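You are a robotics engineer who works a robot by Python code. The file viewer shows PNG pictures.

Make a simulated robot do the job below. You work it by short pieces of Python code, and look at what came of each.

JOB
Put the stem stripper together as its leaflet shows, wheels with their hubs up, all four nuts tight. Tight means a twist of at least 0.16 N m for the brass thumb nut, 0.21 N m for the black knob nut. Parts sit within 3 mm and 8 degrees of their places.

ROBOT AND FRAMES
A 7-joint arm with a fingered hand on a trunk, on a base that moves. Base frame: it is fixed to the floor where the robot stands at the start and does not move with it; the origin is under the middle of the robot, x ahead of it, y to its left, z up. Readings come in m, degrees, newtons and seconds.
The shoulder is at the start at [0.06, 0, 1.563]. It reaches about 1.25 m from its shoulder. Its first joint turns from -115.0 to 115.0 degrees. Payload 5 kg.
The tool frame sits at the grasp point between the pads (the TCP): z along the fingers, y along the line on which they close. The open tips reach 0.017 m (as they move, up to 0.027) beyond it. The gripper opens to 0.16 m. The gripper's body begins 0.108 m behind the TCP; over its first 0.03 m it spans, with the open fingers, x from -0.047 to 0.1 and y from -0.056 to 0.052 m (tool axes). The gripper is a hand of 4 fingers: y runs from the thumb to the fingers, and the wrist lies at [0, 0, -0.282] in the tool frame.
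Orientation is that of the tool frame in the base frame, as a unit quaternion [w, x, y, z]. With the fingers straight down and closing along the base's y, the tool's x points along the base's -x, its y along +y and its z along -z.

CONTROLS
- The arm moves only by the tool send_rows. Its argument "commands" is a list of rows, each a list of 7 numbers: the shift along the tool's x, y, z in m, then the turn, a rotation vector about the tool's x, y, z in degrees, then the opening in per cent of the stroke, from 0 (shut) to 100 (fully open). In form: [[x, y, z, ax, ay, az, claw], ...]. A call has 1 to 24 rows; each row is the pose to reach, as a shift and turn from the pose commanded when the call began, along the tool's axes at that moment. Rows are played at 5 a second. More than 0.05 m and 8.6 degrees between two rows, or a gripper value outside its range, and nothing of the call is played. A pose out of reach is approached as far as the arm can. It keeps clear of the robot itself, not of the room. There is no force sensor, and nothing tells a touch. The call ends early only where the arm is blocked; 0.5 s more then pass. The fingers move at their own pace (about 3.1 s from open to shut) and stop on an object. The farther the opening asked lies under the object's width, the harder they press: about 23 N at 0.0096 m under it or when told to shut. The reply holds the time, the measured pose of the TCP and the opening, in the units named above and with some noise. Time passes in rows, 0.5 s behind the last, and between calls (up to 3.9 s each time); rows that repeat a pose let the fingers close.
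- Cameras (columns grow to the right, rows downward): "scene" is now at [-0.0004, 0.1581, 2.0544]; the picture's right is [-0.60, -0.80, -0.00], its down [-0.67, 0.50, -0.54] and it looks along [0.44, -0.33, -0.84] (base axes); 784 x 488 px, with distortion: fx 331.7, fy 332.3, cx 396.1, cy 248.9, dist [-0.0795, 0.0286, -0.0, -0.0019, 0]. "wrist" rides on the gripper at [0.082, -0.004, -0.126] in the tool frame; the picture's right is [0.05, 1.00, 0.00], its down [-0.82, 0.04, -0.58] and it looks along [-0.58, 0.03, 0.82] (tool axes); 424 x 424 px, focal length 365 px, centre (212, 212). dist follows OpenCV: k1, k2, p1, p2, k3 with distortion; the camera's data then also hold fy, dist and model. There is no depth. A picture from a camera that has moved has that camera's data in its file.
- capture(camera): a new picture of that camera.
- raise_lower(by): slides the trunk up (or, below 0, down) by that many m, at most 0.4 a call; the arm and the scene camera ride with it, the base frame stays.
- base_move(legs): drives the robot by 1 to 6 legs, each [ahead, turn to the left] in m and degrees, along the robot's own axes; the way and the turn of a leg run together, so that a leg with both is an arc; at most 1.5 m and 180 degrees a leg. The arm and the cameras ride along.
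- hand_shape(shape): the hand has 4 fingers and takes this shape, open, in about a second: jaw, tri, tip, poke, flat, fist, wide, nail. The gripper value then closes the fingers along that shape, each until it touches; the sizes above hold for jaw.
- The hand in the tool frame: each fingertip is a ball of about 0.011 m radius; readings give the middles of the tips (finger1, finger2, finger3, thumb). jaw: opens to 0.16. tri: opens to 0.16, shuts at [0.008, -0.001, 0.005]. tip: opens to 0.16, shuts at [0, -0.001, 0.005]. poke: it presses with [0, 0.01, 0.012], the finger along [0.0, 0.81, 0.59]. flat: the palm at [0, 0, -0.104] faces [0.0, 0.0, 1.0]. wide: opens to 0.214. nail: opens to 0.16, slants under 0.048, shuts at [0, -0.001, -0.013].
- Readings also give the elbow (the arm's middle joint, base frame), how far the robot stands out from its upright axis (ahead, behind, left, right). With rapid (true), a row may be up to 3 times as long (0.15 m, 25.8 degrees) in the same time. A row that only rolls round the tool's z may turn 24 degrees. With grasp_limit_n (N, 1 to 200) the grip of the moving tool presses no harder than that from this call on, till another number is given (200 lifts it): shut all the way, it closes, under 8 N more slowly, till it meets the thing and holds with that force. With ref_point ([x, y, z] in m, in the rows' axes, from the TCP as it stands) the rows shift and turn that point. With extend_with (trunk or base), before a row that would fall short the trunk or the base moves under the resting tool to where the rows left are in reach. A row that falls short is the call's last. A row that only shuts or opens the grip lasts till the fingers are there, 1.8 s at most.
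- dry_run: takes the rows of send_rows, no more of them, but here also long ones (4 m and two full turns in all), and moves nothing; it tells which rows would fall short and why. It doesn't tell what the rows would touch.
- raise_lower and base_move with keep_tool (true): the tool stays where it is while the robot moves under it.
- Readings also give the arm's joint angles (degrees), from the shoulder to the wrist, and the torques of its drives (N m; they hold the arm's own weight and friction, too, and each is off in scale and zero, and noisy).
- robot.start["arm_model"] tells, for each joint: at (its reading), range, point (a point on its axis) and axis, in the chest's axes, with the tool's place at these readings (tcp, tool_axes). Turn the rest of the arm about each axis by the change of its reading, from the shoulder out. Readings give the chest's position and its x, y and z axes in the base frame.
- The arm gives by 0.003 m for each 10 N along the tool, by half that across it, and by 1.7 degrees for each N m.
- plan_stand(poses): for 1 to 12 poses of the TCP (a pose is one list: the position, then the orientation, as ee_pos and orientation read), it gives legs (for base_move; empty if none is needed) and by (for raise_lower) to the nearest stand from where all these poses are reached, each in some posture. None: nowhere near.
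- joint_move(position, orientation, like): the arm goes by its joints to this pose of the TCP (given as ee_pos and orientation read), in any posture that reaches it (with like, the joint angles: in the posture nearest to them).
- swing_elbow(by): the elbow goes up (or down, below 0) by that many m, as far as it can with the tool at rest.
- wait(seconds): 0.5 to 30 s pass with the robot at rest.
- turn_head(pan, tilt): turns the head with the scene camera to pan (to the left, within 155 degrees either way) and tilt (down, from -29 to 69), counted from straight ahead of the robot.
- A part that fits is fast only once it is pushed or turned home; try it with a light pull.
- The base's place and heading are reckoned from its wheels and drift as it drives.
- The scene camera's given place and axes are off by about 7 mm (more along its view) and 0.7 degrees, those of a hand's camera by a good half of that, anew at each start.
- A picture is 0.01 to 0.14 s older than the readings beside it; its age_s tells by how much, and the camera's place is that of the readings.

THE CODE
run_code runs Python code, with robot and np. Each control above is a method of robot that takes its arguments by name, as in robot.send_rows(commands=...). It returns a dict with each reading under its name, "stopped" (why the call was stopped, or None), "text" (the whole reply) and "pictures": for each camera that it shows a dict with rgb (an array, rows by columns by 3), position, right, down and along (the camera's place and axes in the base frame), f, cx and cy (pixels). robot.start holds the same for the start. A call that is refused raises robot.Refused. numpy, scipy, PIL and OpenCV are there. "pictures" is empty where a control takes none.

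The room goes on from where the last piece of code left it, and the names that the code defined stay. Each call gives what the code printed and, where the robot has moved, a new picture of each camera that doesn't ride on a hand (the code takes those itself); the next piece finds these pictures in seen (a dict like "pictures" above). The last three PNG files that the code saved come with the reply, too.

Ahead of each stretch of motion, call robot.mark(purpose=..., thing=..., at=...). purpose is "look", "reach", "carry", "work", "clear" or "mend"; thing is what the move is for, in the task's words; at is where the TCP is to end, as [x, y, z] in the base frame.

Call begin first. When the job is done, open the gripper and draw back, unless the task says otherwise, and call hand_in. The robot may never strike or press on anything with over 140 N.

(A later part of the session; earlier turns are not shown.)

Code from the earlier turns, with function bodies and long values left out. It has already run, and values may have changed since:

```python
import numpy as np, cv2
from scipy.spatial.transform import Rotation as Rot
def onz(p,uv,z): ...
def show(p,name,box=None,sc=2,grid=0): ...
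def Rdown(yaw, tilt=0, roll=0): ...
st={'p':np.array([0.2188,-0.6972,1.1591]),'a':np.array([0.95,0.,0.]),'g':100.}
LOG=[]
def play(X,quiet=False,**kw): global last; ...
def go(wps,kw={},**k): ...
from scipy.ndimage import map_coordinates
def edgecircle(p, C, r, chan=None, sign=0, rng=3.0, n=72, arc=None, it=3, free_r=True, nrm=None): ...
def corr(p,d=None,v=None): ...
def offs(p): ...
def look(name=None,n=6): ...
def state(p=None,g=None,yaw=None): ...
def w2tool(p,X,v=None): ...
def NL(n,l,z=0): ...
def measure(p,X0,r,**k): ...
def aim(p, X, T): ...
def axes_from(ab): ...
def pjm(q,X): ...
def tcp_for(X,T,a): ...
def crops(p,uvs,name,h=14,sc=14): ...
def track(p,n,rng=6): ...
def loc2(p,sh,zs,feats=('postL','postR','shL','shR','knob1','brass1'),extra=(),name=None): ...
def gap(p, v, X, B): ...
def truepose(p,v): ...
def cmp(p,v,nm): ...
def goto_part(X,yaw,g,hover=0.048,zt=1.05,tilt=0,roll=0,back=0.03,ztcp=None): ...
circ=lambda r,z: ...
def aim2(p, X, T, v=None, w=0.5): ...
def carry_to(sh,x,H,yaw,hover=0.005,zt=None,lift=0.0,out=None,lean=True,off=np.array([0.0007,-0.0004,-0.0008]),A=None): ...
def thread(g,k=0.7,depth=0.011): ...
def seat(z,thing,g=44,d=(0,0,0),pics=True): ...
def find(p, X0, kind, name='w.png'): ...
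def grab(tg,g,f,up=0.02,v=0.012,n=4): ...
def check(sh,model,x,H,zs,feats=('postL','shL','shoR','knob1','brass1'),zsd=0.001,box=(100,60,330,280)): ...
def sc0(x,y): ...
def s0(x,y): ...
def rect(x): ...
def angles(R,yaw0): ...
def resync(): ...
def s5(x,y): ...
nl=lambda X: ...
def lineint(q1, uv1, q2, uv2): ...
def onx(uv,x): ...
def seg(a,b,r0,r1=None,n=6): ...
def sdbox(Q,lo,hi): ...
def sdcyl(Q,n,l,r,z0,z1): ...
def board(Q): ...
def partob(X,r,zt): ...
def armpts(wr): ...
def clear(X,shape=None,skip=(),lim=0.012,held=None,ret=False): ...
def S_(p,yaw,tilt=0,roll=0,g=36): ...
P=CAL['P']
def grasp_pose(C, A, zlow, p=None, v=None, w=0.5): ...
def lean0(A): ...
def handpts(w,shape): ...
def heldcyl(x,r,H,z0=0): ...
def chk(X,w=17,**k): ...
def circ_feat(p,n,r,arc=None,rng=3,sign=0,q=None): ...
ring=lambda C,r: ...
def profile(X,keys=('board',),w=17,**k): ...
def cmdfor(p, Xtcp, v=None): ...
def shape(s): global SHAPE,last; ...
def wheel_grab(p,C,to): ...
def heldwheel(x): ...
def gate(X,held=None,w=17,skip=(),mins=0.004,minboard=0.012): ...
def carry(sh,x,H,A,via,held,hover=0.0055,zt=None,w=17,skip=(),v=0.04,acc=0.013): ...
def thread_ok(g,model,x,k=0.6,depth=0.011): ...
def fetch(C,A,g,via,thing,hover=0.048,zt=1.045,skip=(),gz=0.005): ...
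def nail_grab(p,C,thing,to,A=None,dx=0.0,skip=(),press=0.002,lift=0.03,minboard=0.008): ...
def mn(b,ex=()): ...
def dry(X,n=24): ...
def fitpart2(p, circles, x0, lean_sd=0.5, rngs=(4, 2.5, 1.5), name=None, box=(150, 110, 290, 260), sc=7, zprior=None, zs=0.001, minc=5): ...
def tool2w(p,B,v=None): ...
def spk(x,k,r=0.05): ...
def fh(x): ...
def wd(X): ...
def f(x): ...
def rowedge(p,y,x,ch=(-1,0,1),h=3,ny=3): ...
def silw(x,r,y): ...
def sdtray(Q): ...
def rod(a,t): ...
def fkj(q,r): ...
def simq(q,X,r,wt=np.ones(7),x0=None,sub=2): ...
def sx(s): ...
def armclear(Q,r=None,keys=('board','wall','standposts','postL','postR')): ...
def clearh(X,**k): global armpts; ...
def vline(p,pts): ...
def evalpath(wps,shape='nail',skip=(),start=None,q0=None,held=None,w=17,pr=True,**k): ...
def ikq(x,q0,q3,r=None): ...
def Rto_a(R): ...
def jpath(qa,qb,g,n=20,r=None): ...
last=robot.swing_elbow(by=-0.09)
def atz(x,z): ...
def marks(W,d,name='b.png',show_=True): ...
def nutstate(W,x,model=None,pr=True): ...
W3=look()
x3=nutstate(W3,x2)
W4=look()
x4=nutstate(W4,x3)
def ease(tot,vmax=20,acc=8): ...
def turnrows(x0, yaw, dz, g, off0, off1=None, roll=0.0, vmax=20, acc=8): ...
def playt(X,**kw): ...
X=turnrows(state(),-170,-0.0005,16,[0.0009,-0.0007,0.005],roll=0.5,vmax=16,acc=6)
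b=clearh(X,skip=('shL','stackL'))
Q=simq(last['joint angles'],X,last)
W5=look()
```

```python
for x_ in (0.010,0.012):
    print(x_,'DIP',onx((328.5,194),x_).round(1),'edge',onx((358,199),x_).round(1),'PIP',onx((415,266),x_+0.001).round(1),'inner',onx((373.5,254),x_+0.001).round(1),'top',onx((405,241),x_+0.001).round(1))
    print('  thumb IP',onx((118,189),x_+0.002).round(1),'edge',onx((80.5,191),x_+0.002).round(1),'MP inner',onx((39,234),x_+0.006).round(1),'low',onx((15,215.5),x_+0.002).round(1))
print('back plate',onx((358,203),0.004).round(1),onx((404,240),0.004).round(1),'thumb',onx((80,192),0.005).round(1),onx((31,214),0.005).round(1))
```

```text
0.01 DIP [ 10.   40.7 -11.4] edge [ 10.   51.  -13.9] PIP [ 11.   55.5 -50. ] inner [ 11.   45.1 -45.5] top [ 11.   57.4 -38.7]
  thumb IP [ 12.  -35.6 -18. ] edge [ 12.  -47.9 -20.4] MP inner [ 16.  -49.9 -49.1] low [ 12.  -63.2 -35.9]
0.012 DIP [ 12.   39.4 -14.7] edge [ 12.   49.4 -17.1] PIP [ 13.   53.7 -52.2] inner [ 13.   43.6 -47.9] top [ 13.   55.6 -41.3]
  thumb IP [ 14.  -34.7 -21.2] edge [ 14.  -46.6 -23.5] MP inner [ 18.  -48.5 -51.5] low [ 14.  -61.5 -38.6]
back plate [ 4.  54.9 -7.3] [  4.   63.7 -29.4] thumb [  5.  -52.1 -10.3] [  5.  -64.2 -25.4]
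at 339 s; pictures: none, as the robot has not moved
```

```python
PIV=np.array([0,-0.0010,0.005])
print('axis now',(st['p']+st['R']@np.array([0.0009,-0.0007,0.005])-P['shL'])[:2]*1000)
def stroke(ax,z,y0,y1,dz,gopen,gshut,f,roll=0.5,vb=21,vt=18,skip=(),hold=0,pr=True):
    # let go, turn back to y0, grip at height z, turn clockwise to y1
    x0=state(g=gopen); U=ease(y0-x0[3],vb,9); X=[x0]; a0=x0[:3]+st['R']@PIV; a1=np.r_[ax[:2],z-PIV[2]]
    for u in U:
        a_=[x0[3]+(y0-x0[3])*u,x0[4]*(1-u),x0[5]+(roll-x0[5])*u]; X.append(np.r_[a0+(a1-a0)*u-Rdown(*a_)@PIV,a_,gopen/1.6])
    xc=X[-1].copy(); xc[6]=gshut/1.6; X+= [xc]*(1+hold); X=np.vstack([X,turnrows(xc,y1,dz,gshut,PIV,roll=roll,vmax=vt,acc=8)])
    Xc=X.copy(); Xc[:,6]=np.maximum(Xc[:,6],24/1.6); b=clearh(Xc,skip=skip); assert min(v[0] for v in b.values())>0.003,mn(b)
    return playt(X,grasp_limit_n=f,quiet=not pr)
AXL=P['shL'][:2]-np.array([0.0010,-0.0001]); shots=[W5]; z=0.9784
for i in range(3):
    r=stroke(AXL,z,-41,-171,-0.00045,35,16,8,skip=('shL','stackL')); z-=0.00045
    W=look(); shots.append(W); print(r['fingertips'],r['joint torques'])
show(np.hstack([w_['rgb'][135:235,165:265] for w_ in shots]),'a.png',None,3.9)
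```

```text
axis now [-1.4295 -0.2774]
t 344.5 pos [0.5634, -0.5688, 0.9748] err mm [ 0.5 -0.9 -3.2] w 0.0247 q [-42.9, 60.3, -57.2, 119.5, -104.9, -49.0, 155.0] stop None
[[0.0295, 0.0948, 0.0039], [-0.0008, 0.0218, 0.0053], [-0.0299, 0.0948, 0.0037], [0.0003, -0.0246, 0.0037]] [1.28, -33.42, -14.74, -2.12, -0.31, 0.37, 0.0]
t 350.6 pos [0.5638, -0.5664, 0.977] err mm [ 0.9  1.5 -0.5] w 0.0253 q [-42.8, 60.4, -57.3, 119.5, -104.6, -49.2, 154.9] stop None
[[0.0297, 0.0966, 0.0039], [-0.0008, 0.0218, 0.0053], [-0.0305, 0.1062, 0.0], [0.0003, -0.0246, 0.0037]] [1.52, -34.0, -16.11, -4.99, -0.62, 1.18, -0.1]
t 356.7 pos [0.5637, -0.5663, 0.9771] err mm [0.8 1.6 0. ] w 0.025 q [-43.0, 60.4, -57.4, 119.6, -104.5, -49.0, 155.2] stop None
[[0.0304, 0.095, 0.0039], [-0.0008, 0.0218, 0.0053], [-0.03, 0.0974, 0.0035], [0.0003, -0.0246, 0.0037]] [1.02, -32.63, -15.86, -5.81, 0.02, 0.96, -0.09]
at 357 s; pictures: scene, a.png
```

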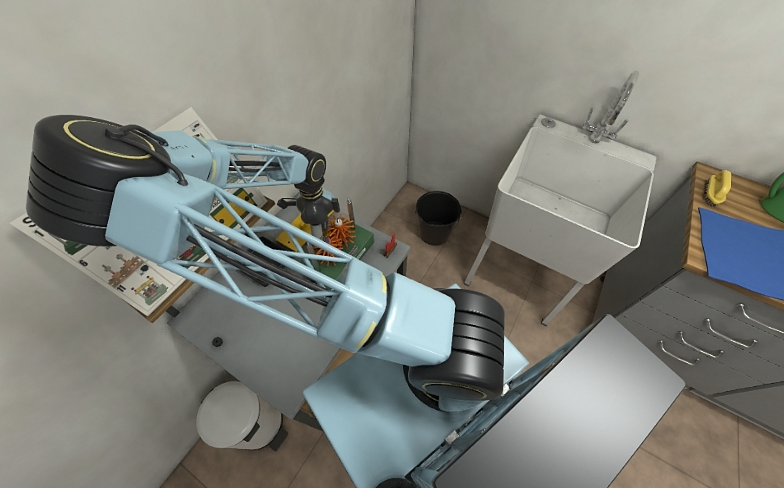

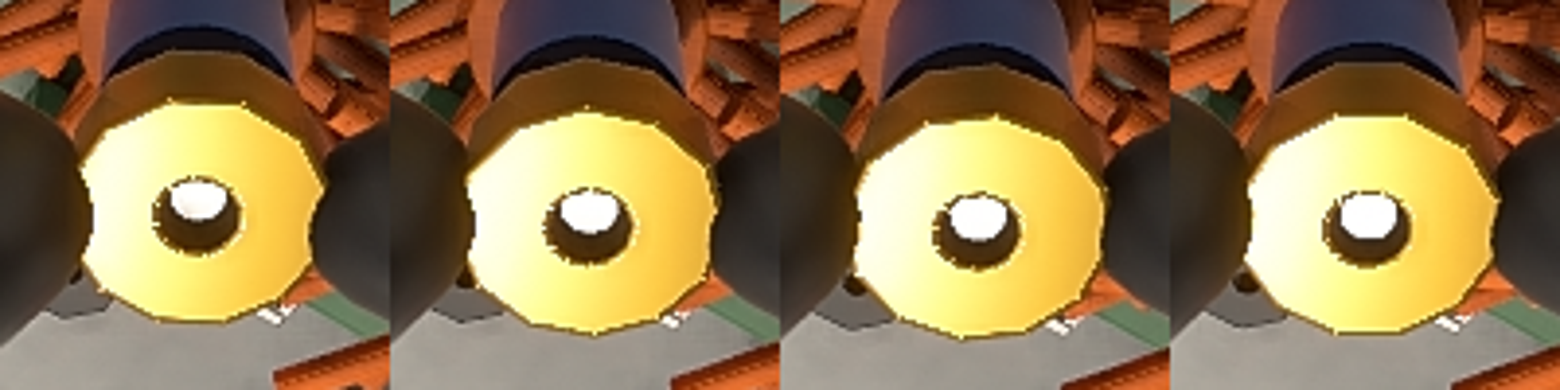

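```python
shots=[W]; z=0.9774
for i in range(5):
    r=stroke(AXL,z,-41,-171,-0.00045,34,16,8,skip=('shL','stackL')); z-=0.00045
    W=look(); shots.append(W); print(r['fingertips'][1],r['fingertips'][3],r['joint torques'])
def strip(shots,name='a.png',box=(165,135,265,235),sc=5,per=3):
    ims=[w_['rgb'][box[1]:box[3],box[0]:box[2]] for w_ in shots]
    while len(ims)%per: ims.append(0*ims[0])
    show(np.vstack([np.hstack(ims[i:i+per]) for i in range(0,len(ims),per)]),name,None,sc)
strip(shots)
```

```text
t 362.8 pos [0.5628, -0.5686, 0.9754] err mm [-0.1 -0.7 -1.6] w 0.0231 q [-43.2, 60.7, -57.6, 119.5, -104.5, -49.3, 155.0] stop None
[0.0001, 0.0209, 0.0058] [-0.0003, -0.0242, 0.004] [-0.22, -32.83, -13.1, -5.94, 0.44, 0.55, -0.25]
t 368.9 pos [0.5637, -0.5673, 0.9755] err mm [ 0.8  0.6 -1. ] w 0.0221 q [-43.4, 61.0, -57.9, 119.5, -104.1, -49.6, 154.8] stop None
[0.0001, 0.0209, 0.0058] [-0.0003, -0.0242, 0.004] [-0.08, -33.07, -14.67, -4.65, 0.2, 0.83, -0.13]
t 375.0 pos [0.5627, -0.567, 0.9759] err mm [-0.2  0.9 -0.2] w 0.0231 q [-43.4, 61.2, -58.0, 119.4, -104.2, -49.9, 154.9] stop None
[0.0001, 0.0209, 0.0058] [-0.0003, -0.0242, 0.004] [-0.78, -34.23, -14.13, -4.08, -0.16, 0.03, -0.09]
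t 381.2 pos [0.5633, -0.5663, 0.9744] err mm [ 0.4  1.6 -1.2] w 0.0245 q [-43.5, 61.2, -58.0, 119.4, -103.9, -49.9, 154.7] stop None
[0.0002, 0.0224, 0.0059] [-0.0003, -0.0242, 0.004] [0.03, -35.85, -13.94, -4.88, -0.11, 0.17, 0.0]
t 387.2 pos [0.5632, -0.5681, 0.9735] err mm [ 0.3 -0.2 -1.7] w 0.0259 q [-43.5, 61.4, -58.2, 119.5, -103.8, -50.0, 154.4] stop None
[0.0002, 0.0224, 0.0059] [-0.0003, -0.0254, 0.004] [1.81, -33.13, -12.59, -3.47, -0.64, 0.27, -0.3]
at 387 s; pictures: scene, a.png
```

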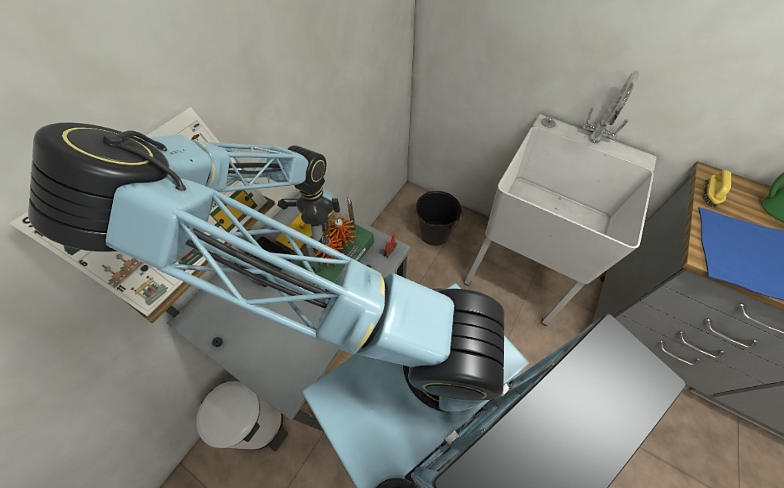

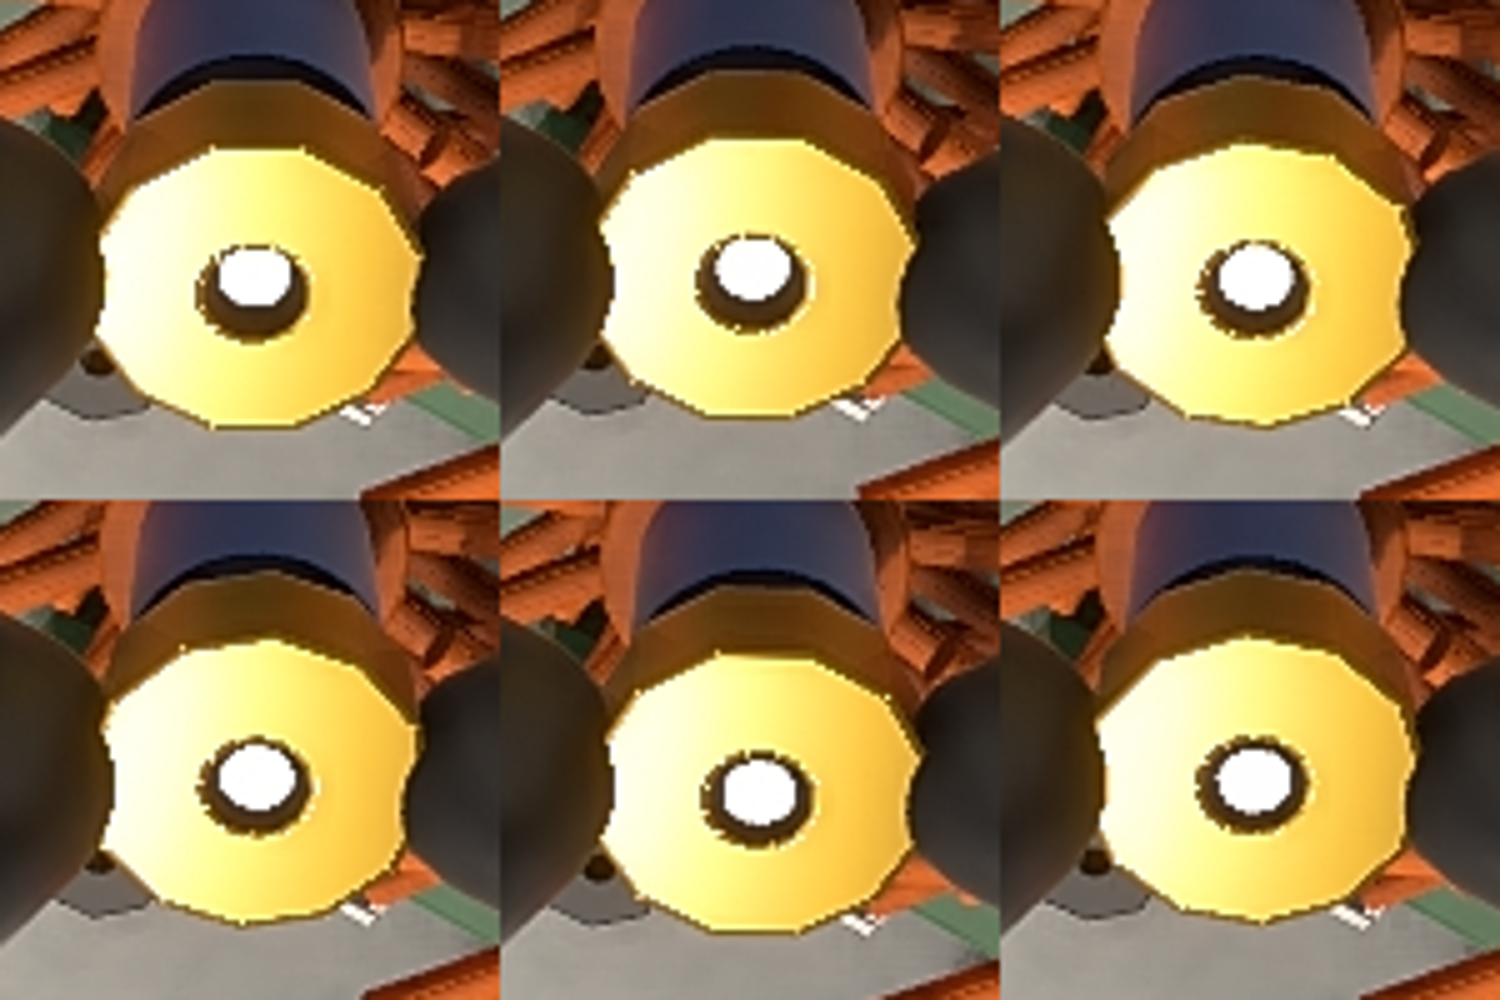

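```python
from scipy import ndimage as ndi
def tipoff(W):
    im=cv2.resize(W['rgb'][150:235,175:255],None,fx=4,fy=4,interpolation=cv2.INTER_CUBIC).astype(float)
    face=ndi.binary_fill_holes(ndi.binary_closing(im[...,0]>215,iterations=2)); lb,n=ndi.label(face); face=lb==lb[165,160]
    core=ndi.binary_erosion(im.min(2)>200,iterations=3); lb,n=ndi.label(core); cs=ndi.center_of_mass(core,lb,range(1,n+1)); k=np.argmin([np.hypot(c[0]-165,c[1]-163) for c in cs]); cy,cx=cs[k]
    yy,xx=np.nonzero(face[:,int(cx)-70:int(cx)+70]); return round((cy-yy.mean())/4,2)
print([tipoff(w_) for w_ in shots]); prev=tipoff(shots[-1]); shots=[W]
for i in range(4):
    r=stroke(AXL,z,-41,-171,-0.00045,34,16,8,skip=('shL','stackL')); z-=0.00045
    W=look(); shots.append(W); cur=tipoff(W); print(cur,r['fingertips'][1],r['fingertips'][3],r['joint torques'])
    if cur-prev<0.25: break
    prev=cur
strip(shots)
```

```text
[np.float64(-2.01), np.float64(-1.65), np.float64(-1.31), np.float64(-0.73), np.float64(-0.13), np.float64(0.36)]
t 393.4 pos [0.5644, -0.5676, 0.9737] err mm [ 1.5  0.3 -1. ] w 0.0259 q [-43.7, 61.9, -58.5, 119.4, -103.3, -50.7, 154.3] stop None
0.93 [0.0002, 0.0224, 0.0059] [-0.0003, -0.0254, 0.004] [1.05, -35.87, -16.53, -6.05, 0.17, 1.0, -0.01]
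t 399.4 pos [0.5632, -0.5686, 0.9735] err mm [ 0.3 -0.7 -0.8] w 0.0234 q [-43.8, 62.0, -58.8, 119.5, -103.2, -50.7, 154.2] stop None
1.51 [0.0009, 0.022, 0.006] [-0.0003, -0.0254, 0.004] [-1.42, -35.18, -13.09, -5.77, 0.15, 0.29, -0.06]
t 405.5 pos [0.5639, -0.568, 0.9738] err mm [ 1.  -0.1 -0. ] w 0.0227 q [-44.2, 62.3, -59.1, 119.4, -103.3, -50.9, 154.1] stop None
1.59 [0.0006, 0.0225, 0.0055] [-0.0001, -0.0236, 0.0041] [0.85, -35.19, -12.94, -5.07, 0.45, -0.04, 0.07]
at 406 s; pictures: scene, a.png
```

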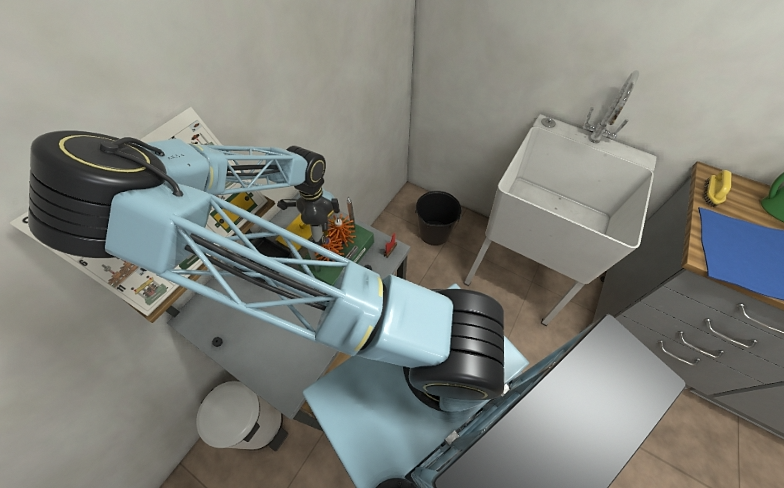

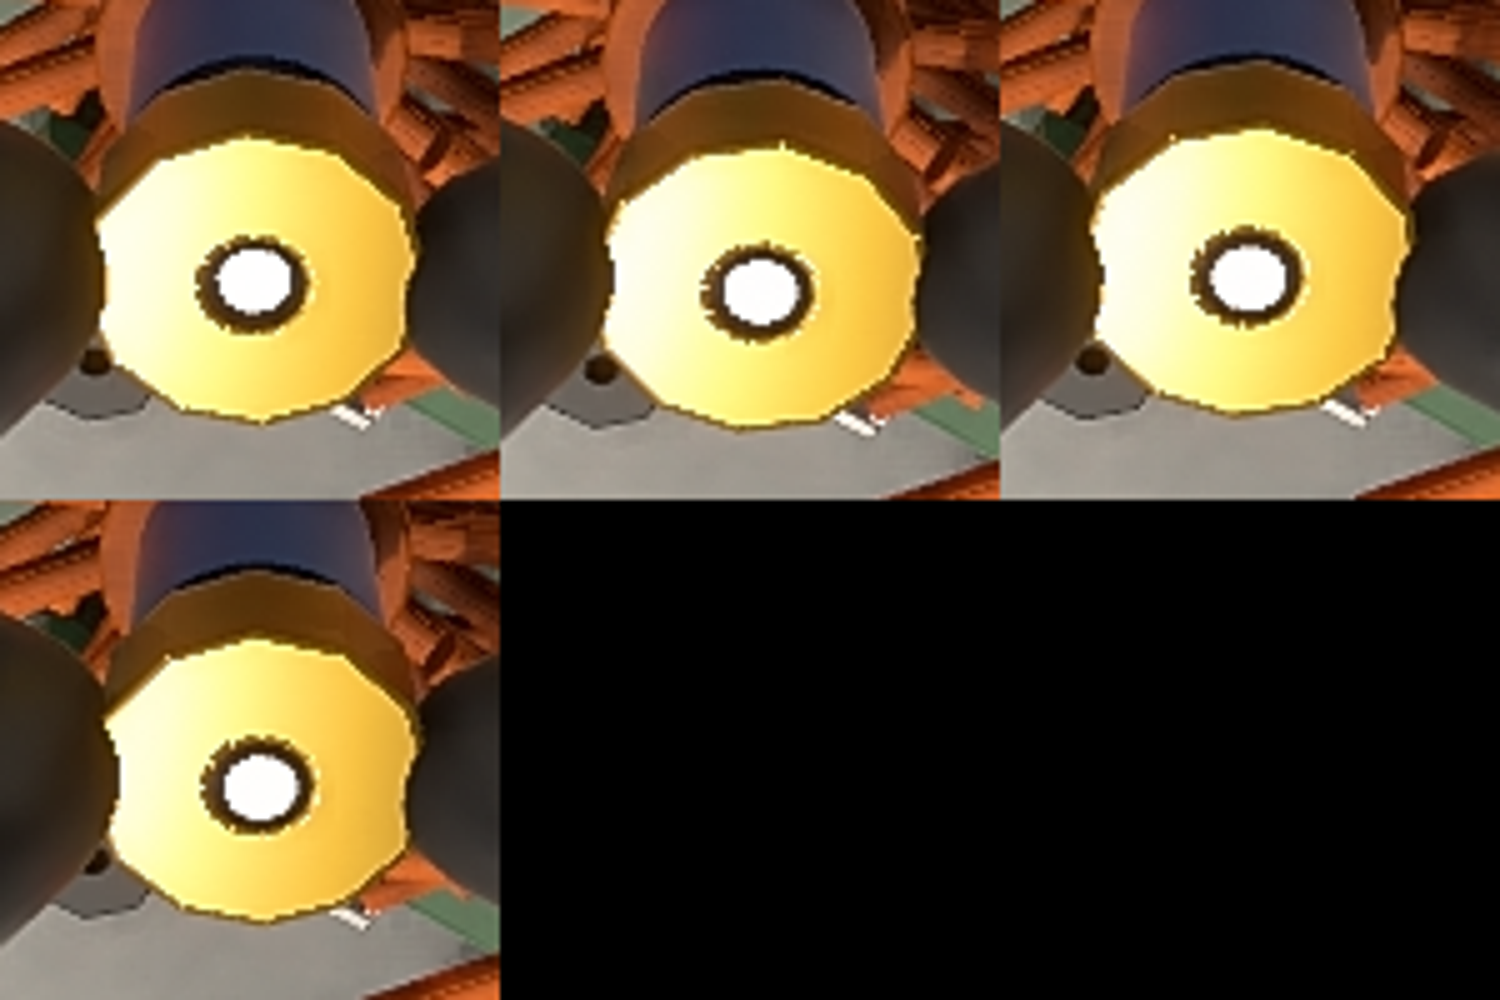

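```python
def tq(n=30):
    rs=[robot.capture(camera='wrist') for _ in range(n)]
    if 'joint torques' not in rs[0]: print(rs[0].keys(),rs[0]['text']); return None
    T_=np.array([r_['joint torques'] for r_ in rs]); print('t',rs[-1].get('time'),'torque',T_.mean(0).round(3),'sd',T_.std(0).round(2)); return T_.mean(0)
tq0=tq(10)
print([ (r_['time'],r_['joint torques'][6]) for s_,r_ in LOG[-22:]])
```

```text
dict_keys(['stopped', 'text', 'taken', 'pictures']) taken
[(317.7, 0.05), (319.4, -0.15), (321.0, -0.09), (325.6, -0.07), (328.9, -0.21), (330.0, -0.11), (333.5, 0.09), (334.6, -0.3), (335.4, -0.21), (336.0, 0.02), (338.6, -0.07), (344.5, 0.0), (350.6, -0.1), (356.7, -0.09), (362.8, -0.25), (368.9, -0.13), (375.0, -0.09), (381.2, 0.0), (387.2, -0.3), (393.4, -0.01), (399.4, -0.06), (405.5, 0.07)]
at 406 s; pictures: none, as the robot has not moved
```

```python
def phase(W,C,r=0.0142,m=12,arcs=((-62,62),(122,238))):
    # world angle of the nut's corners, from the outline of its top face
    q=corr(W); im=W['rgb'].astype(np.float32); co=[ndi.spline_filter(im[...,k]) for k in range(3)]; R=W['st']['R']; h0=np.arctan2(R[1,0],R[0,0])
    th=np.concatenate([h0+np.radians(np.arange(a,b,1.5)) for a,b in arcs]); best=(0,)
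    val=lambda Q:np.stack([map_coordinates(c,[Q[:,1],Q[:,0]],prefilter=False,order=3,mode='nearest') for c in co],1)
    U=np.c_[np.cos(th),np.sin(th),0*th]
    def sc_(x):
        rr=x[3]*np.cos(np.pi/m)/np.cos((th-x[2])%(2*np.pi/m)-np.pi/m); c=np.r_[x[:2],C[2]]
        return -np.sqrt(np.linalg.norm(val(pjm(q,c+(rr+0.00025)[:,None]*U))-val(pjm(q,c+(rr-0.00025)[:,None]*U)),axis=1)).mean()
    from scipy.optimize import minimize
    out=[]
    for ph in np.linspace(0,2*np.pi/m,6,endpoint=False):
        s=minimize(lambda y:sc_(y*[1e-3,1e-3,0.1,1e-3]+[C[0],C[1],ph,r]),np.zeros(4),method='Nelder-Mead',options=dict(initial_simplex=np.vstack([np.zeros(4),np.eye(4)*0.4]),xatol=0.01,fatol=1e-3)); out.append((s.fun,s.x*[1e-3,1e-3,0.1,1e-3]+[C[0],C[1],ph,r]))
    f_,x=min(out,key=lambda t:t[0]); return round(np.degrees(x[2])%(360/m),1),round(x[3]*1000,2),round(f_,2)
def nutC(W,z,r=0.0042,uv=(216,192)):
    e=edgecircle(corr(W),onz(corr(W),uv,z),r,sign=0,rng=3,free_r=False,chan=(1,0,-1)); return e['C']
print([phase(w_,nutC(w_,0.9717)) for w_ in shots])
def regrip(ax,z,y0,gopen,gshut,f,roll=0.5,hold=1,skip=()):
    x0=state(g=gopen); X=[x0]; a0=x0[:3]+st['R']@PIV; a1=np.r_[ax[:2],z-PIV[2]]
    for u in ease(y0-x0[3],21,9):
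        a_=[x0[3]+(y0-x0[3])*u,x0[4]*(1-u),x0[5]+(roll-x0[5])*u]; X.append(np.r_[a0+(a1-a0)*u-Rdown(*a_)@PIV,a_,gopen/1.6])
    xc=X[-1].copy(); xc[6]=gshut/1.6; X=np.array(X+[xc]*(1+hold)); return playt(X,grasp_limit_n=f)
r=regrip(AXL,0.9728,-96,34,10,18); print(r['fingertips']); Wa=look(); print(phase(Wa,nutC(Wa,0.9717)))
show(Wa,'w.png',None,2,20)
```

```text
[(np.float64(15.3), np.float64(13.96), np.float64(-14.52)), (np.float64(4.7), np.float64(13.94), np.float64(-14.36)), (np.float64(6.8), np.float64(13.91), np.float64(-14.5)), (np.float64(13.9), np.float64(13.72), np.float64(-14.42))]
t 409.5 pos [0.5635, -0.5681, 0.9725] err mm [-0.2 -1.1 -0.3] w 0.0232 q [-38.8, 56.1, -51.3, 119.4, -108.7, -43.6, 81.6] stop None
[[0.0305, 0.105, 0.0003], [0.0002, 0.0213, 0.0064], [-0.0298, 0.1048, 0.0001], [-0.0001, -0.0236, 0.0041]]
(np.float64(14.3), np.float64(14.46), np.float64(-9.15))
at 410 s; pictures: scene, w.png
```

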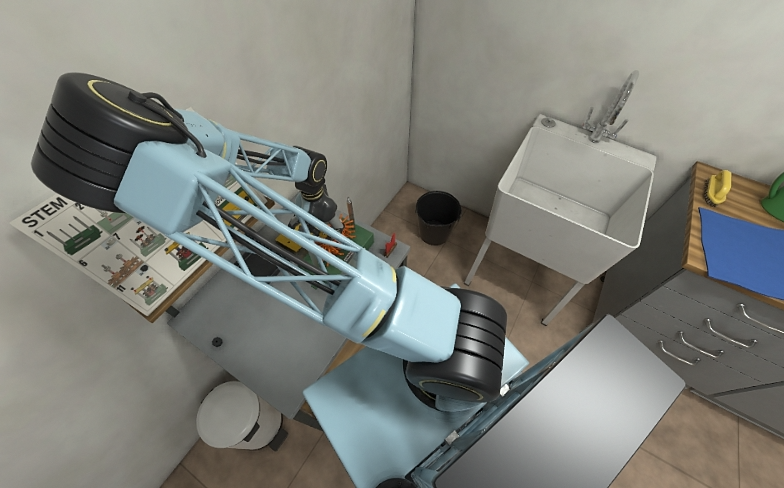

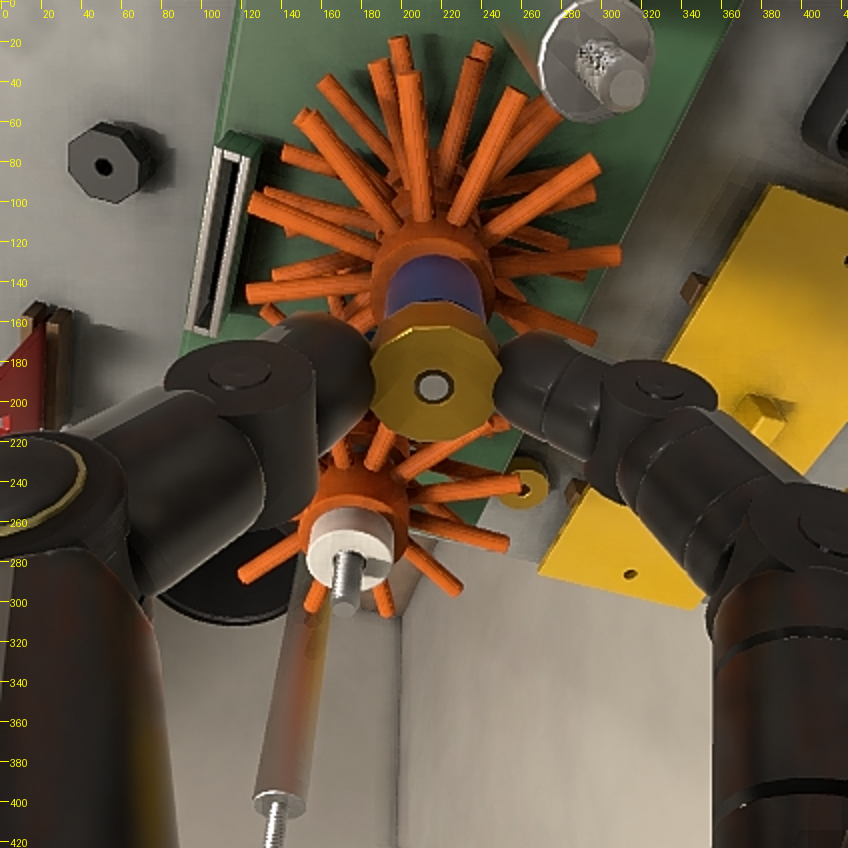

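```python
X=np.vstack([[state()]*3,turnrows(state(),-146,0,10,PIV,roll=0.5,vmax=9,acc=5)]); r=playt(X); print(r['fingertips'],r['joint torques'],r['orientation'])
Wb=look(); print(phase(Wb,nutC(Wb,0.9717)),offs(Wb)); strip([Wa,Wb],per=2,box=(150,125,280,245),sc=6)
```

```text
t 412.1 pos [0.5613, -0.5694, 0.9714] err mm [-2.  -1.7 -1.4] w 0.0225 q [-42.3, 60.4, -56.7, 119.5, -104.6, -48.6, 129.2] stop None
[[0.0304, 0.097, 0.004], [0.0002, 0.0213, 0.0064], [-0.0302, 0.0958, 0.0052], [-0.0001, -0.0236, 0.0041]] [-6.11, -36.38, -9.83, -10.17, 1.26, -2.12, 0.13] [0.003, 0.955, 0.296, 0.0]
(np.float64(8.3), np.float64(13.96), np.float64(-8.35)) (array([-0.0022, -0.002 ,  0.0003]), array([0.2104, 0.036 , 0.2123]))
at 412 s; pictures: scene, a.png
```

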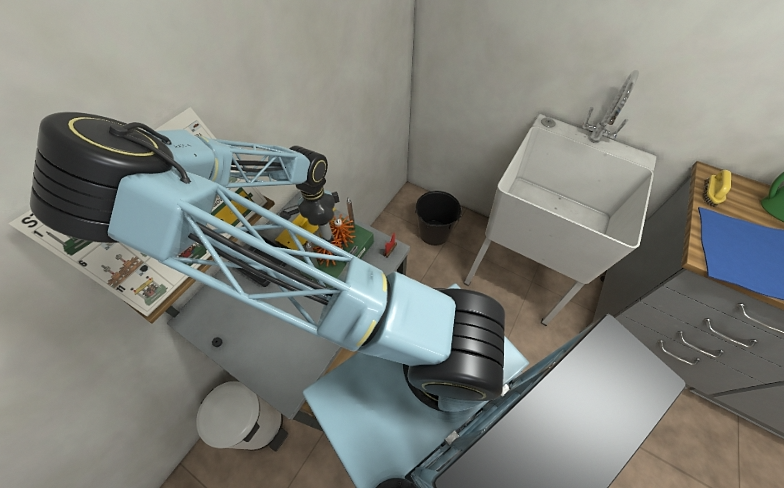

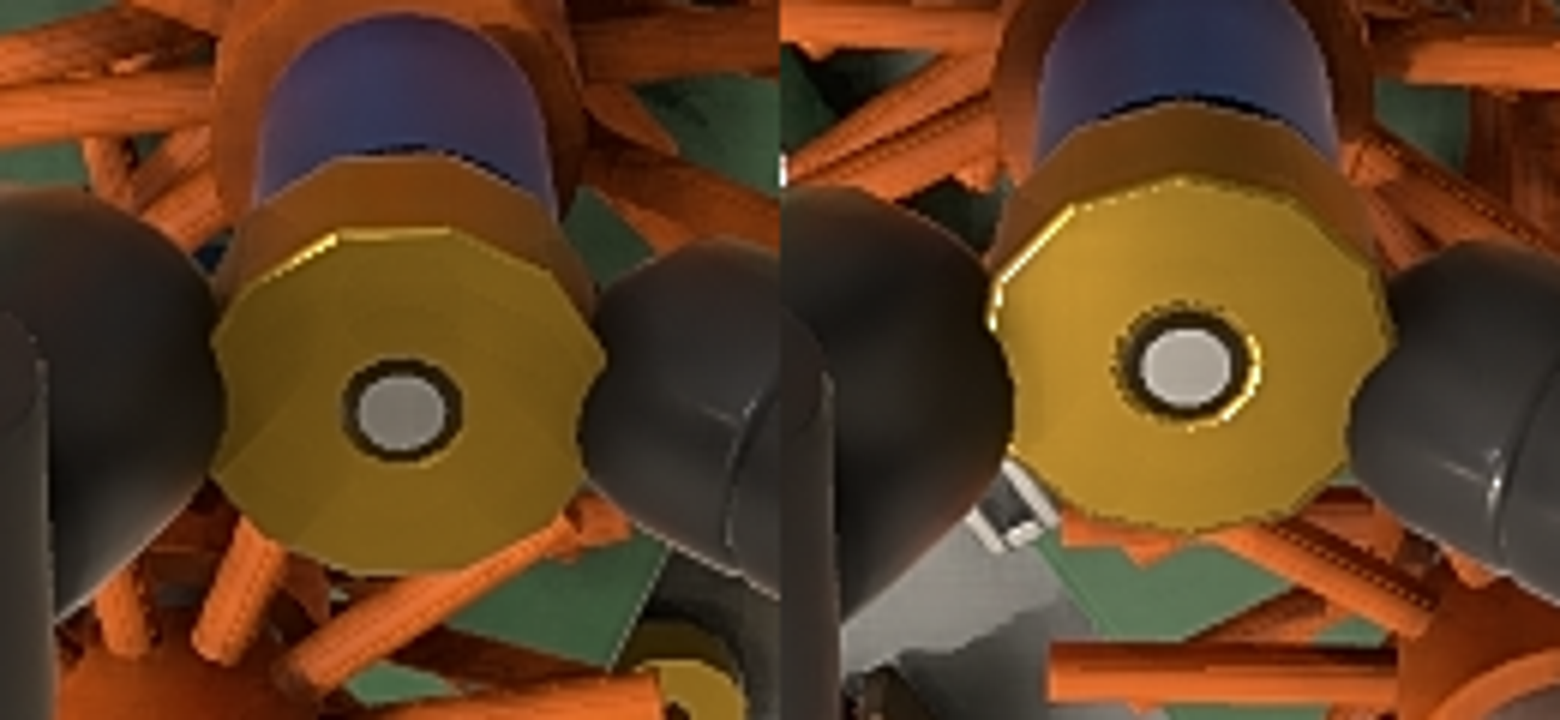

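```python
r_=robot.dry_run(commands=[[0,0,0,0,0,0,float(st['g'])]]); print(list(r_.keys()))
def tqw(n=6):
    global last
    T_=[]
    for _ in range(n):
        last=robot.wait(seconds=0.5); T_.append(last['joint torques'])
    T_=np.array(T_); print(T_[:,6],'mean',T_.mean(0).round(2)); return T_
if 'joint torques' in r_:
    T_=np.array([robot.dry_run(commands=[[0,0,0,0,0,0,float(st['g'])]])['joint torques'] for _ in range(30)]); print(T_.mean(0),T_.std(0))
else: T_=tqw(6)
print(np.mean([r_['joint torques'] for s_,r_ in LOG[-13:-3]],0).round(2))
```

```text
['stopped', 'text', 'every row is in reach', 'fingertips at the last pose, as now bent (base frame)', 'pictures']
[-0.08  0.17 -0.06  0.09  0.02  0.19] mean [ -6.13 -37.05  -9.88  -8.78   1.59  -2.01   0.06]
[  0.42 -34.02 -14.48  -4.78  -0.09   0.56  -0.1 ]
at 415 s; pictures: scene
```

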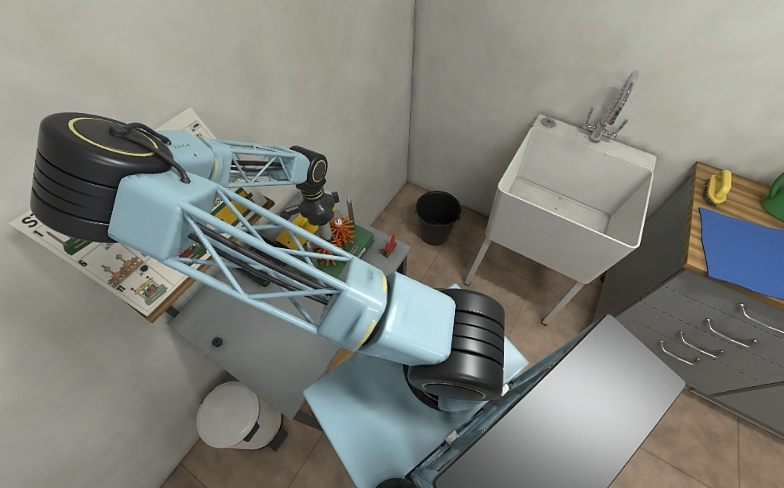

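```python
free=[(s_,r_) for s_,r_ in LOG if 344<r_['time']<400]; tb=np.mean([r_['joint torques'] for s_,r_ in free],0); sdv=np.std([r_['joint torques'] for s_,r_ in free],0); print(sdv.round(2),T_.std(0).round(2))
t_,R_,pts,J=fkj(last['joint angles'],last); d=T_.mean(0)-tb; wt=1/np.array([.6,.8,.8,.6,.15,.2,.05])
w_=np.linalg.lstsq(J.T*wt[:,None],d*wt,rcond=None)[0]; print('hand pushes with (tool axes)',(R_.T@w_[:3]).round(1),(R_.T@w_[3:]).round(2))
w3_=np.linalg.lstsq((J.T[:6,:3])*wt[:6,None],(d*wt)[:6],rcond=None)[0]; print('force only',(R_.T@w3_).round(1),(J.T[:,:3]@w3_-d).round(2))
print(st['R'].T@(np.array(last['ee_pos'])-st['p']-[0.0005,0,-0.001])*1000,last['fingertips'],last['grip_width'])
Wc_=look(); print(phase(Wc_,nutC(Wc_,0.9717))); print(w2tool(Wc_,nutC(Wc_,0.9717))*1000, w2tool(Wa,nutC(Wa,0.9717))*1000)
print([r_['joint torques'][6] for s_,r_ in LOG if r_['time']<330][-60:], np.mean([r_['joint torques'][6] for s_,r_ in LOG if r_['time']<330 and abs(s_['a'][1])<10]))
```

```text
[1.01 1.16 1.29 1.2  0.34 0.38 0.1 ] [0.66 0.68 0.97 0.57 0.09 0.09 0.1 ]
hand pushes with (tool axes) [12.1  1.1 -0.2] [ 0.33 -0.12  0.16]
force only [11.9  0.4 -0.2] [ 0.07 -0.52  0.55  0.1  -0.01  0.07 -0.16]
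[-2.8707 -0.0118  0.4084] [[0.0304, 0.097, 0.004], [0.0002, 0.0213, 0.0064], [-0.0302, 0.0958, 0.0052], [-0.0001, -0.0236, 0.0041]] 0.0225
(np.float64(8.7), np.float64(14.31), np.float64(-8.06))
[ 3.6594 -0.4479  1.4654] [ 0.4875 -0.3866  0.7355]
[-0.15, 0.01, -0.22, -0.05, 0.16, 0.06, -0.21, 0.03, -0.07, -0.15, -0.05, -0.12, -0.05, -0.21, -0.01, -0.02, -0.12, -0.04, -0.11, 0.02, -0.1, 0.12, 0.07, -0.29, -0.12, -0.11, -0.21, 0.06, 0.13, -0.1, -0.2, -0.22, -0.36, 0.04, -0.18, 0.01, 0.15, -0.09, 0.17, 0.21, -0.03, -0.13, -0.05, -0.04, 0.1, 0.09, -0.11, -0.03, 0.11, -0.13, 0.0, 0.13, 0.08, -0.04, 0.13, 0.05, -0.15, -0.09, -0.07, -0.21] -0.07785046728971963
at 415 s; pictures: none, as the robot has not moved
```

```python
def tight(y1,step=8,g=0,f=200,z=0.9717,m=12,r=0.0142,rb=0.0042,pre=2):
    out=[]; first=True
    while st['a'][0]>y1+0.1:
        y=max(y1,st['a'][0]-step); X=turnrows(state(),y,0,g,PIV,roll=st['a'][2],vmax=5,acc=5)
        if first: X=np.vstack([[state(g=g)]*pre,X]); first=False
        r_=playt(X,grasp_limit_n=f,quiet=True); W=look(n=3); C=nutC(W,z,rb); ph=phase(W,C,r,m)
        e=st['R'].T@(np.array(r_['ee_pos'])-st['p'])*1000
        print('yaw',y,'phase',ph[0],'nut in hand',(w2tool(W,C)*1000).round(1),'err',e.round(1),'tq',r_['joint torques'],'w',r_['grip_width']); out.append(W)
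    return out
sh_=tight(-170); strip(sh_,box=(150,125,280,245),sc=4)
```

```text
yaw -154.0 phase 8.5 nut in hand [ 4.3 -0.4  2. ] err [-3.8  0.1  0.3] tq [-5.82, -37.26, -8.46, -9.14, 1.8, -1.74, 0.32] w 0.0222
yaw -162.0 phase 9.1 nut in hand [ 2.3 -0.7  0.9] err [-2.9  1.4  0. ] tq [-4.81, -36.12, -11.51, -9.44, 1.68, -1.26, 0.11] w 0.0222
yaw -170 phase 8.6 nut in hand [1.9 0.2 1. ] err [-0.8  0.4  2.5] tq [-4.13, -35.71, -12.6, -8.37, 1.31, -0.73, -0.06] w 0.0222
at 418 s; pictures: scene, a.png
```

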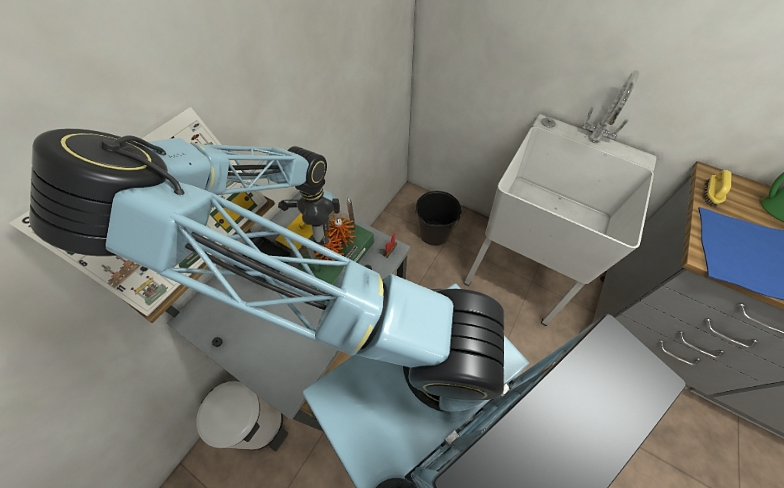

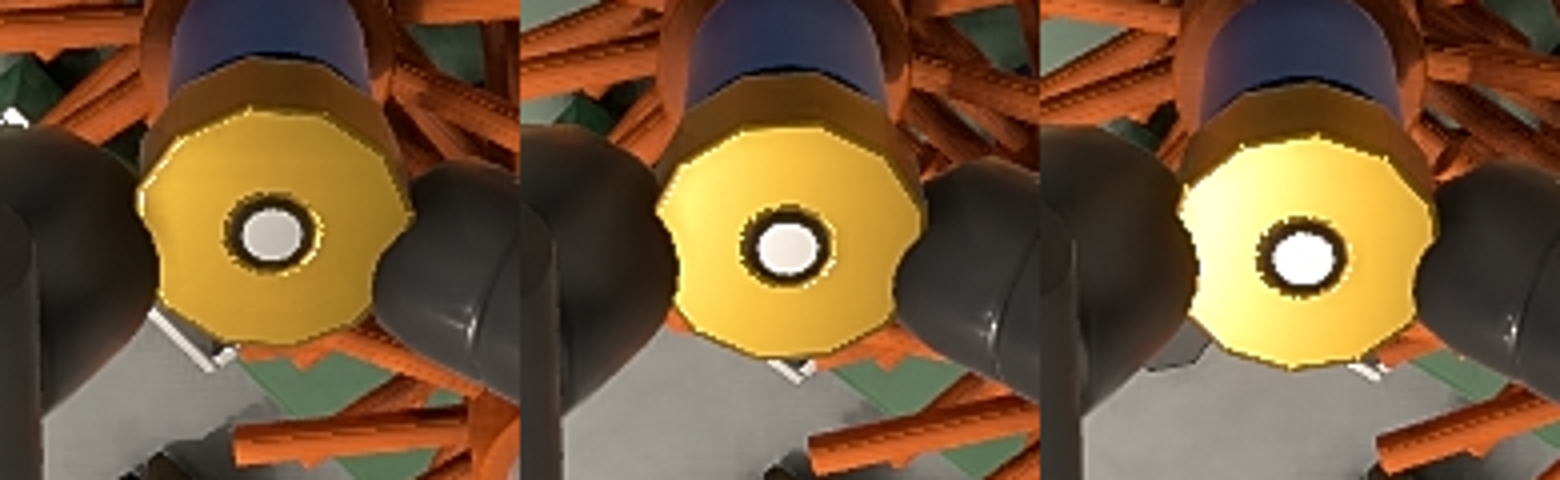

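```python
for s_,r_ in LOG[-19:]:
    Rm=Rot.from_quat(np.roll(r_['orientation'],-1)).as_matrix(); tq_,Rq,_,_=fkj(r_['joint angles'],r_)
    print(r_['time'],s_['a'][0],'lag',Rot.from_matrix(Rm@s_['R'].T).as_rotvec(degrees=True).round(2),'by joints',Rot.from_matrix(Rq@s_['R'].T).as_rotvec(degrees=True).round(2),r_['joint torques'][6])
for w_ in shots+[Wa,Wb,Wc_]+sh_: print(w_['st']['a'][0],offs(w_)[1].round(2))
```

```text
335.4 -36.0 lag [0.05 0.13 0.11] by joints [0.09 0.14 0.29] -0.21
336.0 -36.0 lag [ 0.08 -0.12  0.25] by joints [ 0.05 -0.01  0.31] 0.02
338.6 -170.0 lag [ 0.41 -0.27 -0.01] by joints [ 0.28 -0.19  0.05] -0.07
344.5 -171.0 lag [ 0.16 -0.06 -0.05] by joints [ 0.21 -0.11  0.03] 0.0
350.6 -171.0 lag [ 0.29 -0.28 -0.17] by joints [ 0.25 -0.27 -0.21] -0.1
356.7 -171.0 lag [ 0.07 -0.42 -0.39] by joints [-0.01 -0.25 -0.5 ] -0.09
362.8 -171.0 lag [ 0.06 -0.19 -0.28] by joints [ 0.06 -0.1  -0.13] -0.25
368.9 -171.0 lag [ 0.06 -0.19 -0.28] by joints [ 0.01 -0.17 -0.12] -0.13
375.0 -171.0 lag [ 0.27 -0.05 -0.05] by joints [ 0.2  -0.03 -0.14] -0.09
381.2 -171.0 lag [ 0.17 -0.18 -0.05] by joints [ 0.13 -0.24 -0.03] 0.0
387.2 -171.0 lag [ 0.17 -0.18  0.06] by joints [ 0.07 -0.09  0.04] -0.3
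393.4 -171.0 lag [ 0.29 -0.28 -0.05] by joints [ 0.33 -0.21 -0.04] -0.01
399.4 -171.0 lag [ 0.17 -0.18  0.06] by joints [ 0.08 -0.14 -0.13] -0.06
405.5 -171.0 lag [-0.07 -0.08  0.4 ] by joints [-0.01  0.13  0.39] 0.07
409.5 -96.0 lag [ 0.1  -0.07  0.  ] by joints [ 0.02 -0.14  0.09] -0.29
412.1 -146.0 lag [0.08 0.18 0.44] by joints [0.14 0.05 0.24] 0.13
416.5 -154.0 lag [-0.2  -0.05  0.35] by joints [-0.16  0.13  0.21] 0.32
417.3 -162.0 lag [ 0.06 -0.14  0.06] by joints [ 0.12 -0.18  0.06] 0.11
418.1 -170.0 lag [-0.07 -0.08  0.44] by joints [-0.12 -0.15  0.42] -0.06
-171.0 [ 0.11 -0.11 -0.87]
-171.0 [ 0.3  -0.29 -0.96]
-171.0 [ 0.13 -0.14 -0.96]
-171.0 [ 0.04  0.07 -0.68]
-96.0 [-0.02 -0.15 74.04]
-146.0 [ 0.21 -0.01 24.21]
-146.0 [ 0.21  0.04 24.23]
-154.0 [-0.15  0.07 16.18]
-162.0 [-0.02 -0.11  8.09]
-170.0 [-0.18 -0.18  0.31]
at 418 s; pictures: none, as the robot has not moved
```

```python
def wrench(tb,tau=None,r=None):
    r=r or last; t_,R_,pts,J=fkj(r['joint angles'],r); d=np.array(r['joint torques'] if tau is None else tau)-tb; wt=1/np.array([.6,.8,.8,.6,.15,.2])
    return R_.T@np.linalg.lstsq((J.T[:6,:3])*wt[:,None],d[:6]*wt,rcond=None)[0]
print(wrench(tb).round(1))
for k in range(2):
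    r=go([dict(d=[0,0,0.0035],v=0.002)]); W=look(n=3); C=nutC(W,0.9717); print('nut in hand',(w2tool(W,C)*1000).round(1),'force',wrench(tb).round(1),r['fingertips'][1],r['fingertips'][3],phase(W,C)[0]); sh_.append(W)
    if w2tool(W,C)[2]>0.0035: break
strip(sh_[2:],box=(150,125,280,245),sc=4)
```

```text
[ 7.8 -1.1  0.4]
t 418.6 pos [0.5625, -0.5681, 0.9723] err mm [-0.4 -0.2 -4. ] w 0.0219 q [-43.9, 62.0, -58.8, 119.8, -102.8, -50.4, 152.4] stop None
nut in hand [2.2 0.3 1.1] force [ 7.5 -2.6 -4.8] [0.0002, 0.0193, 0.0073] [0.0001, -0.0228, 0.0036] 8.9
t 419.3 pos [0.5622, -0.5676, 0.9739] err mm [-0.7  0.3 -5.9] w 0.0212 q [-44.0, 61.9, -58.9, 119.8, -102.9, -50.5, 152.6] stop None
nut in hand [1.5 0.2 1.7] force [  5.2  -2.2 -11.9] [0.0003, 0.0205, 0.006] [0.0001, -0.0228, 0.0036] 8.5
at 419 s; pictures: scene, a.png
```

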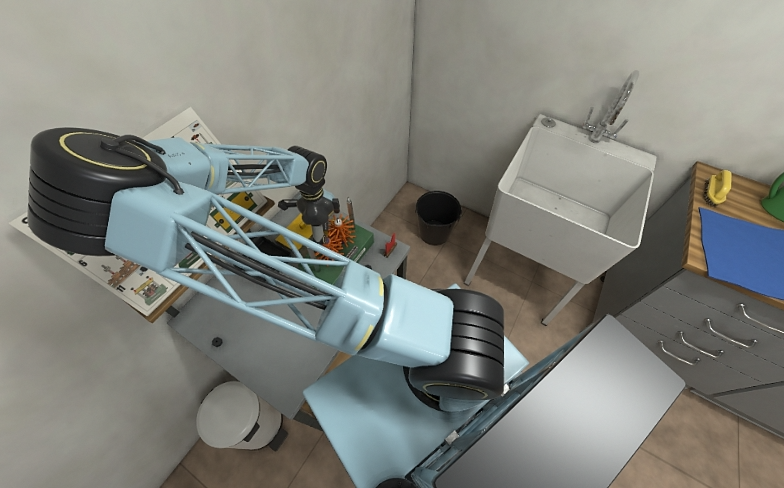

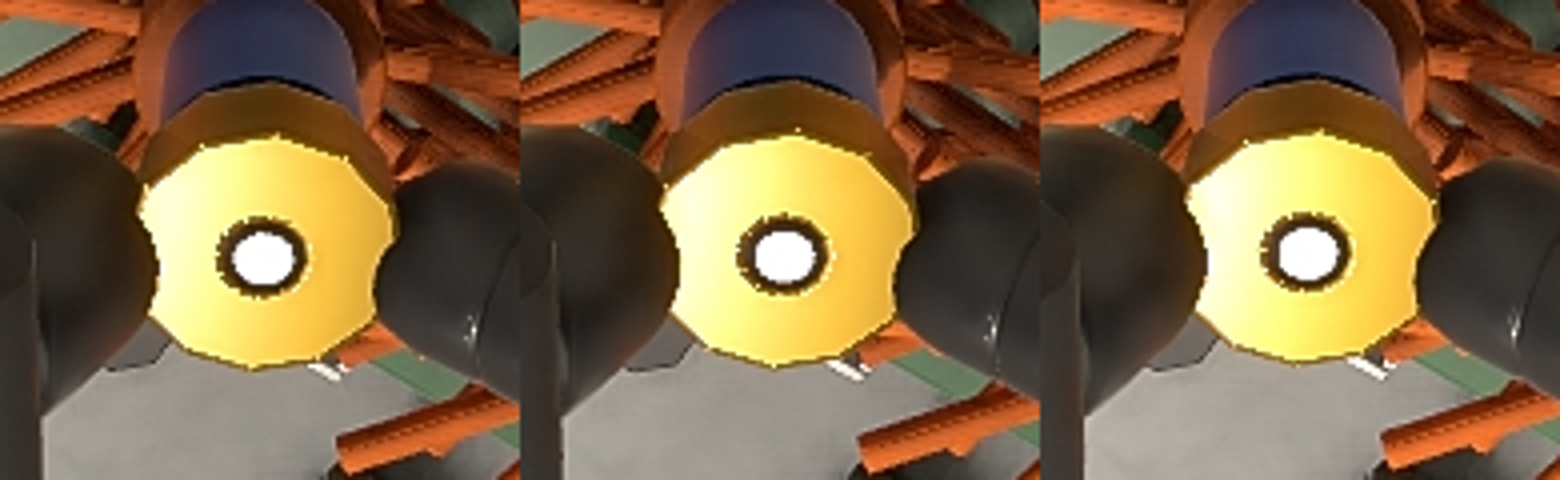

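```python
r=go([dict(d=[0,0,0.0035],v=0.002)]); W=look(n=3); C=nutC(W,0.9717); print('nut in hand',(w2tool(W,C)*1000).round(1),'force',wrench(tb).round(1),r['fingertips'][1],r['fingertips'][3],phase(W,C)[0]); sh_.append(W)
strip(sh_[3:],box=(150,125,280,245),sc=4)
```

```text
t 420.2 pos [0.5639, -0.5706, 0.9852] err mm [ 1.  -2.7  1.9] w 0.0182 q [-44.3, 61.3, -59.8, 119.6, -104.2, -51.1, 153.6] stop None
nut in hand [-9.   0.6 14.6] force [ 2.3 -4.   3.6] [-0.0002, 0.0132, 0.0034] [-0.0002, -0.0149, 0.0011] 29.9
at 420 s; pictures: scene, a.png
```

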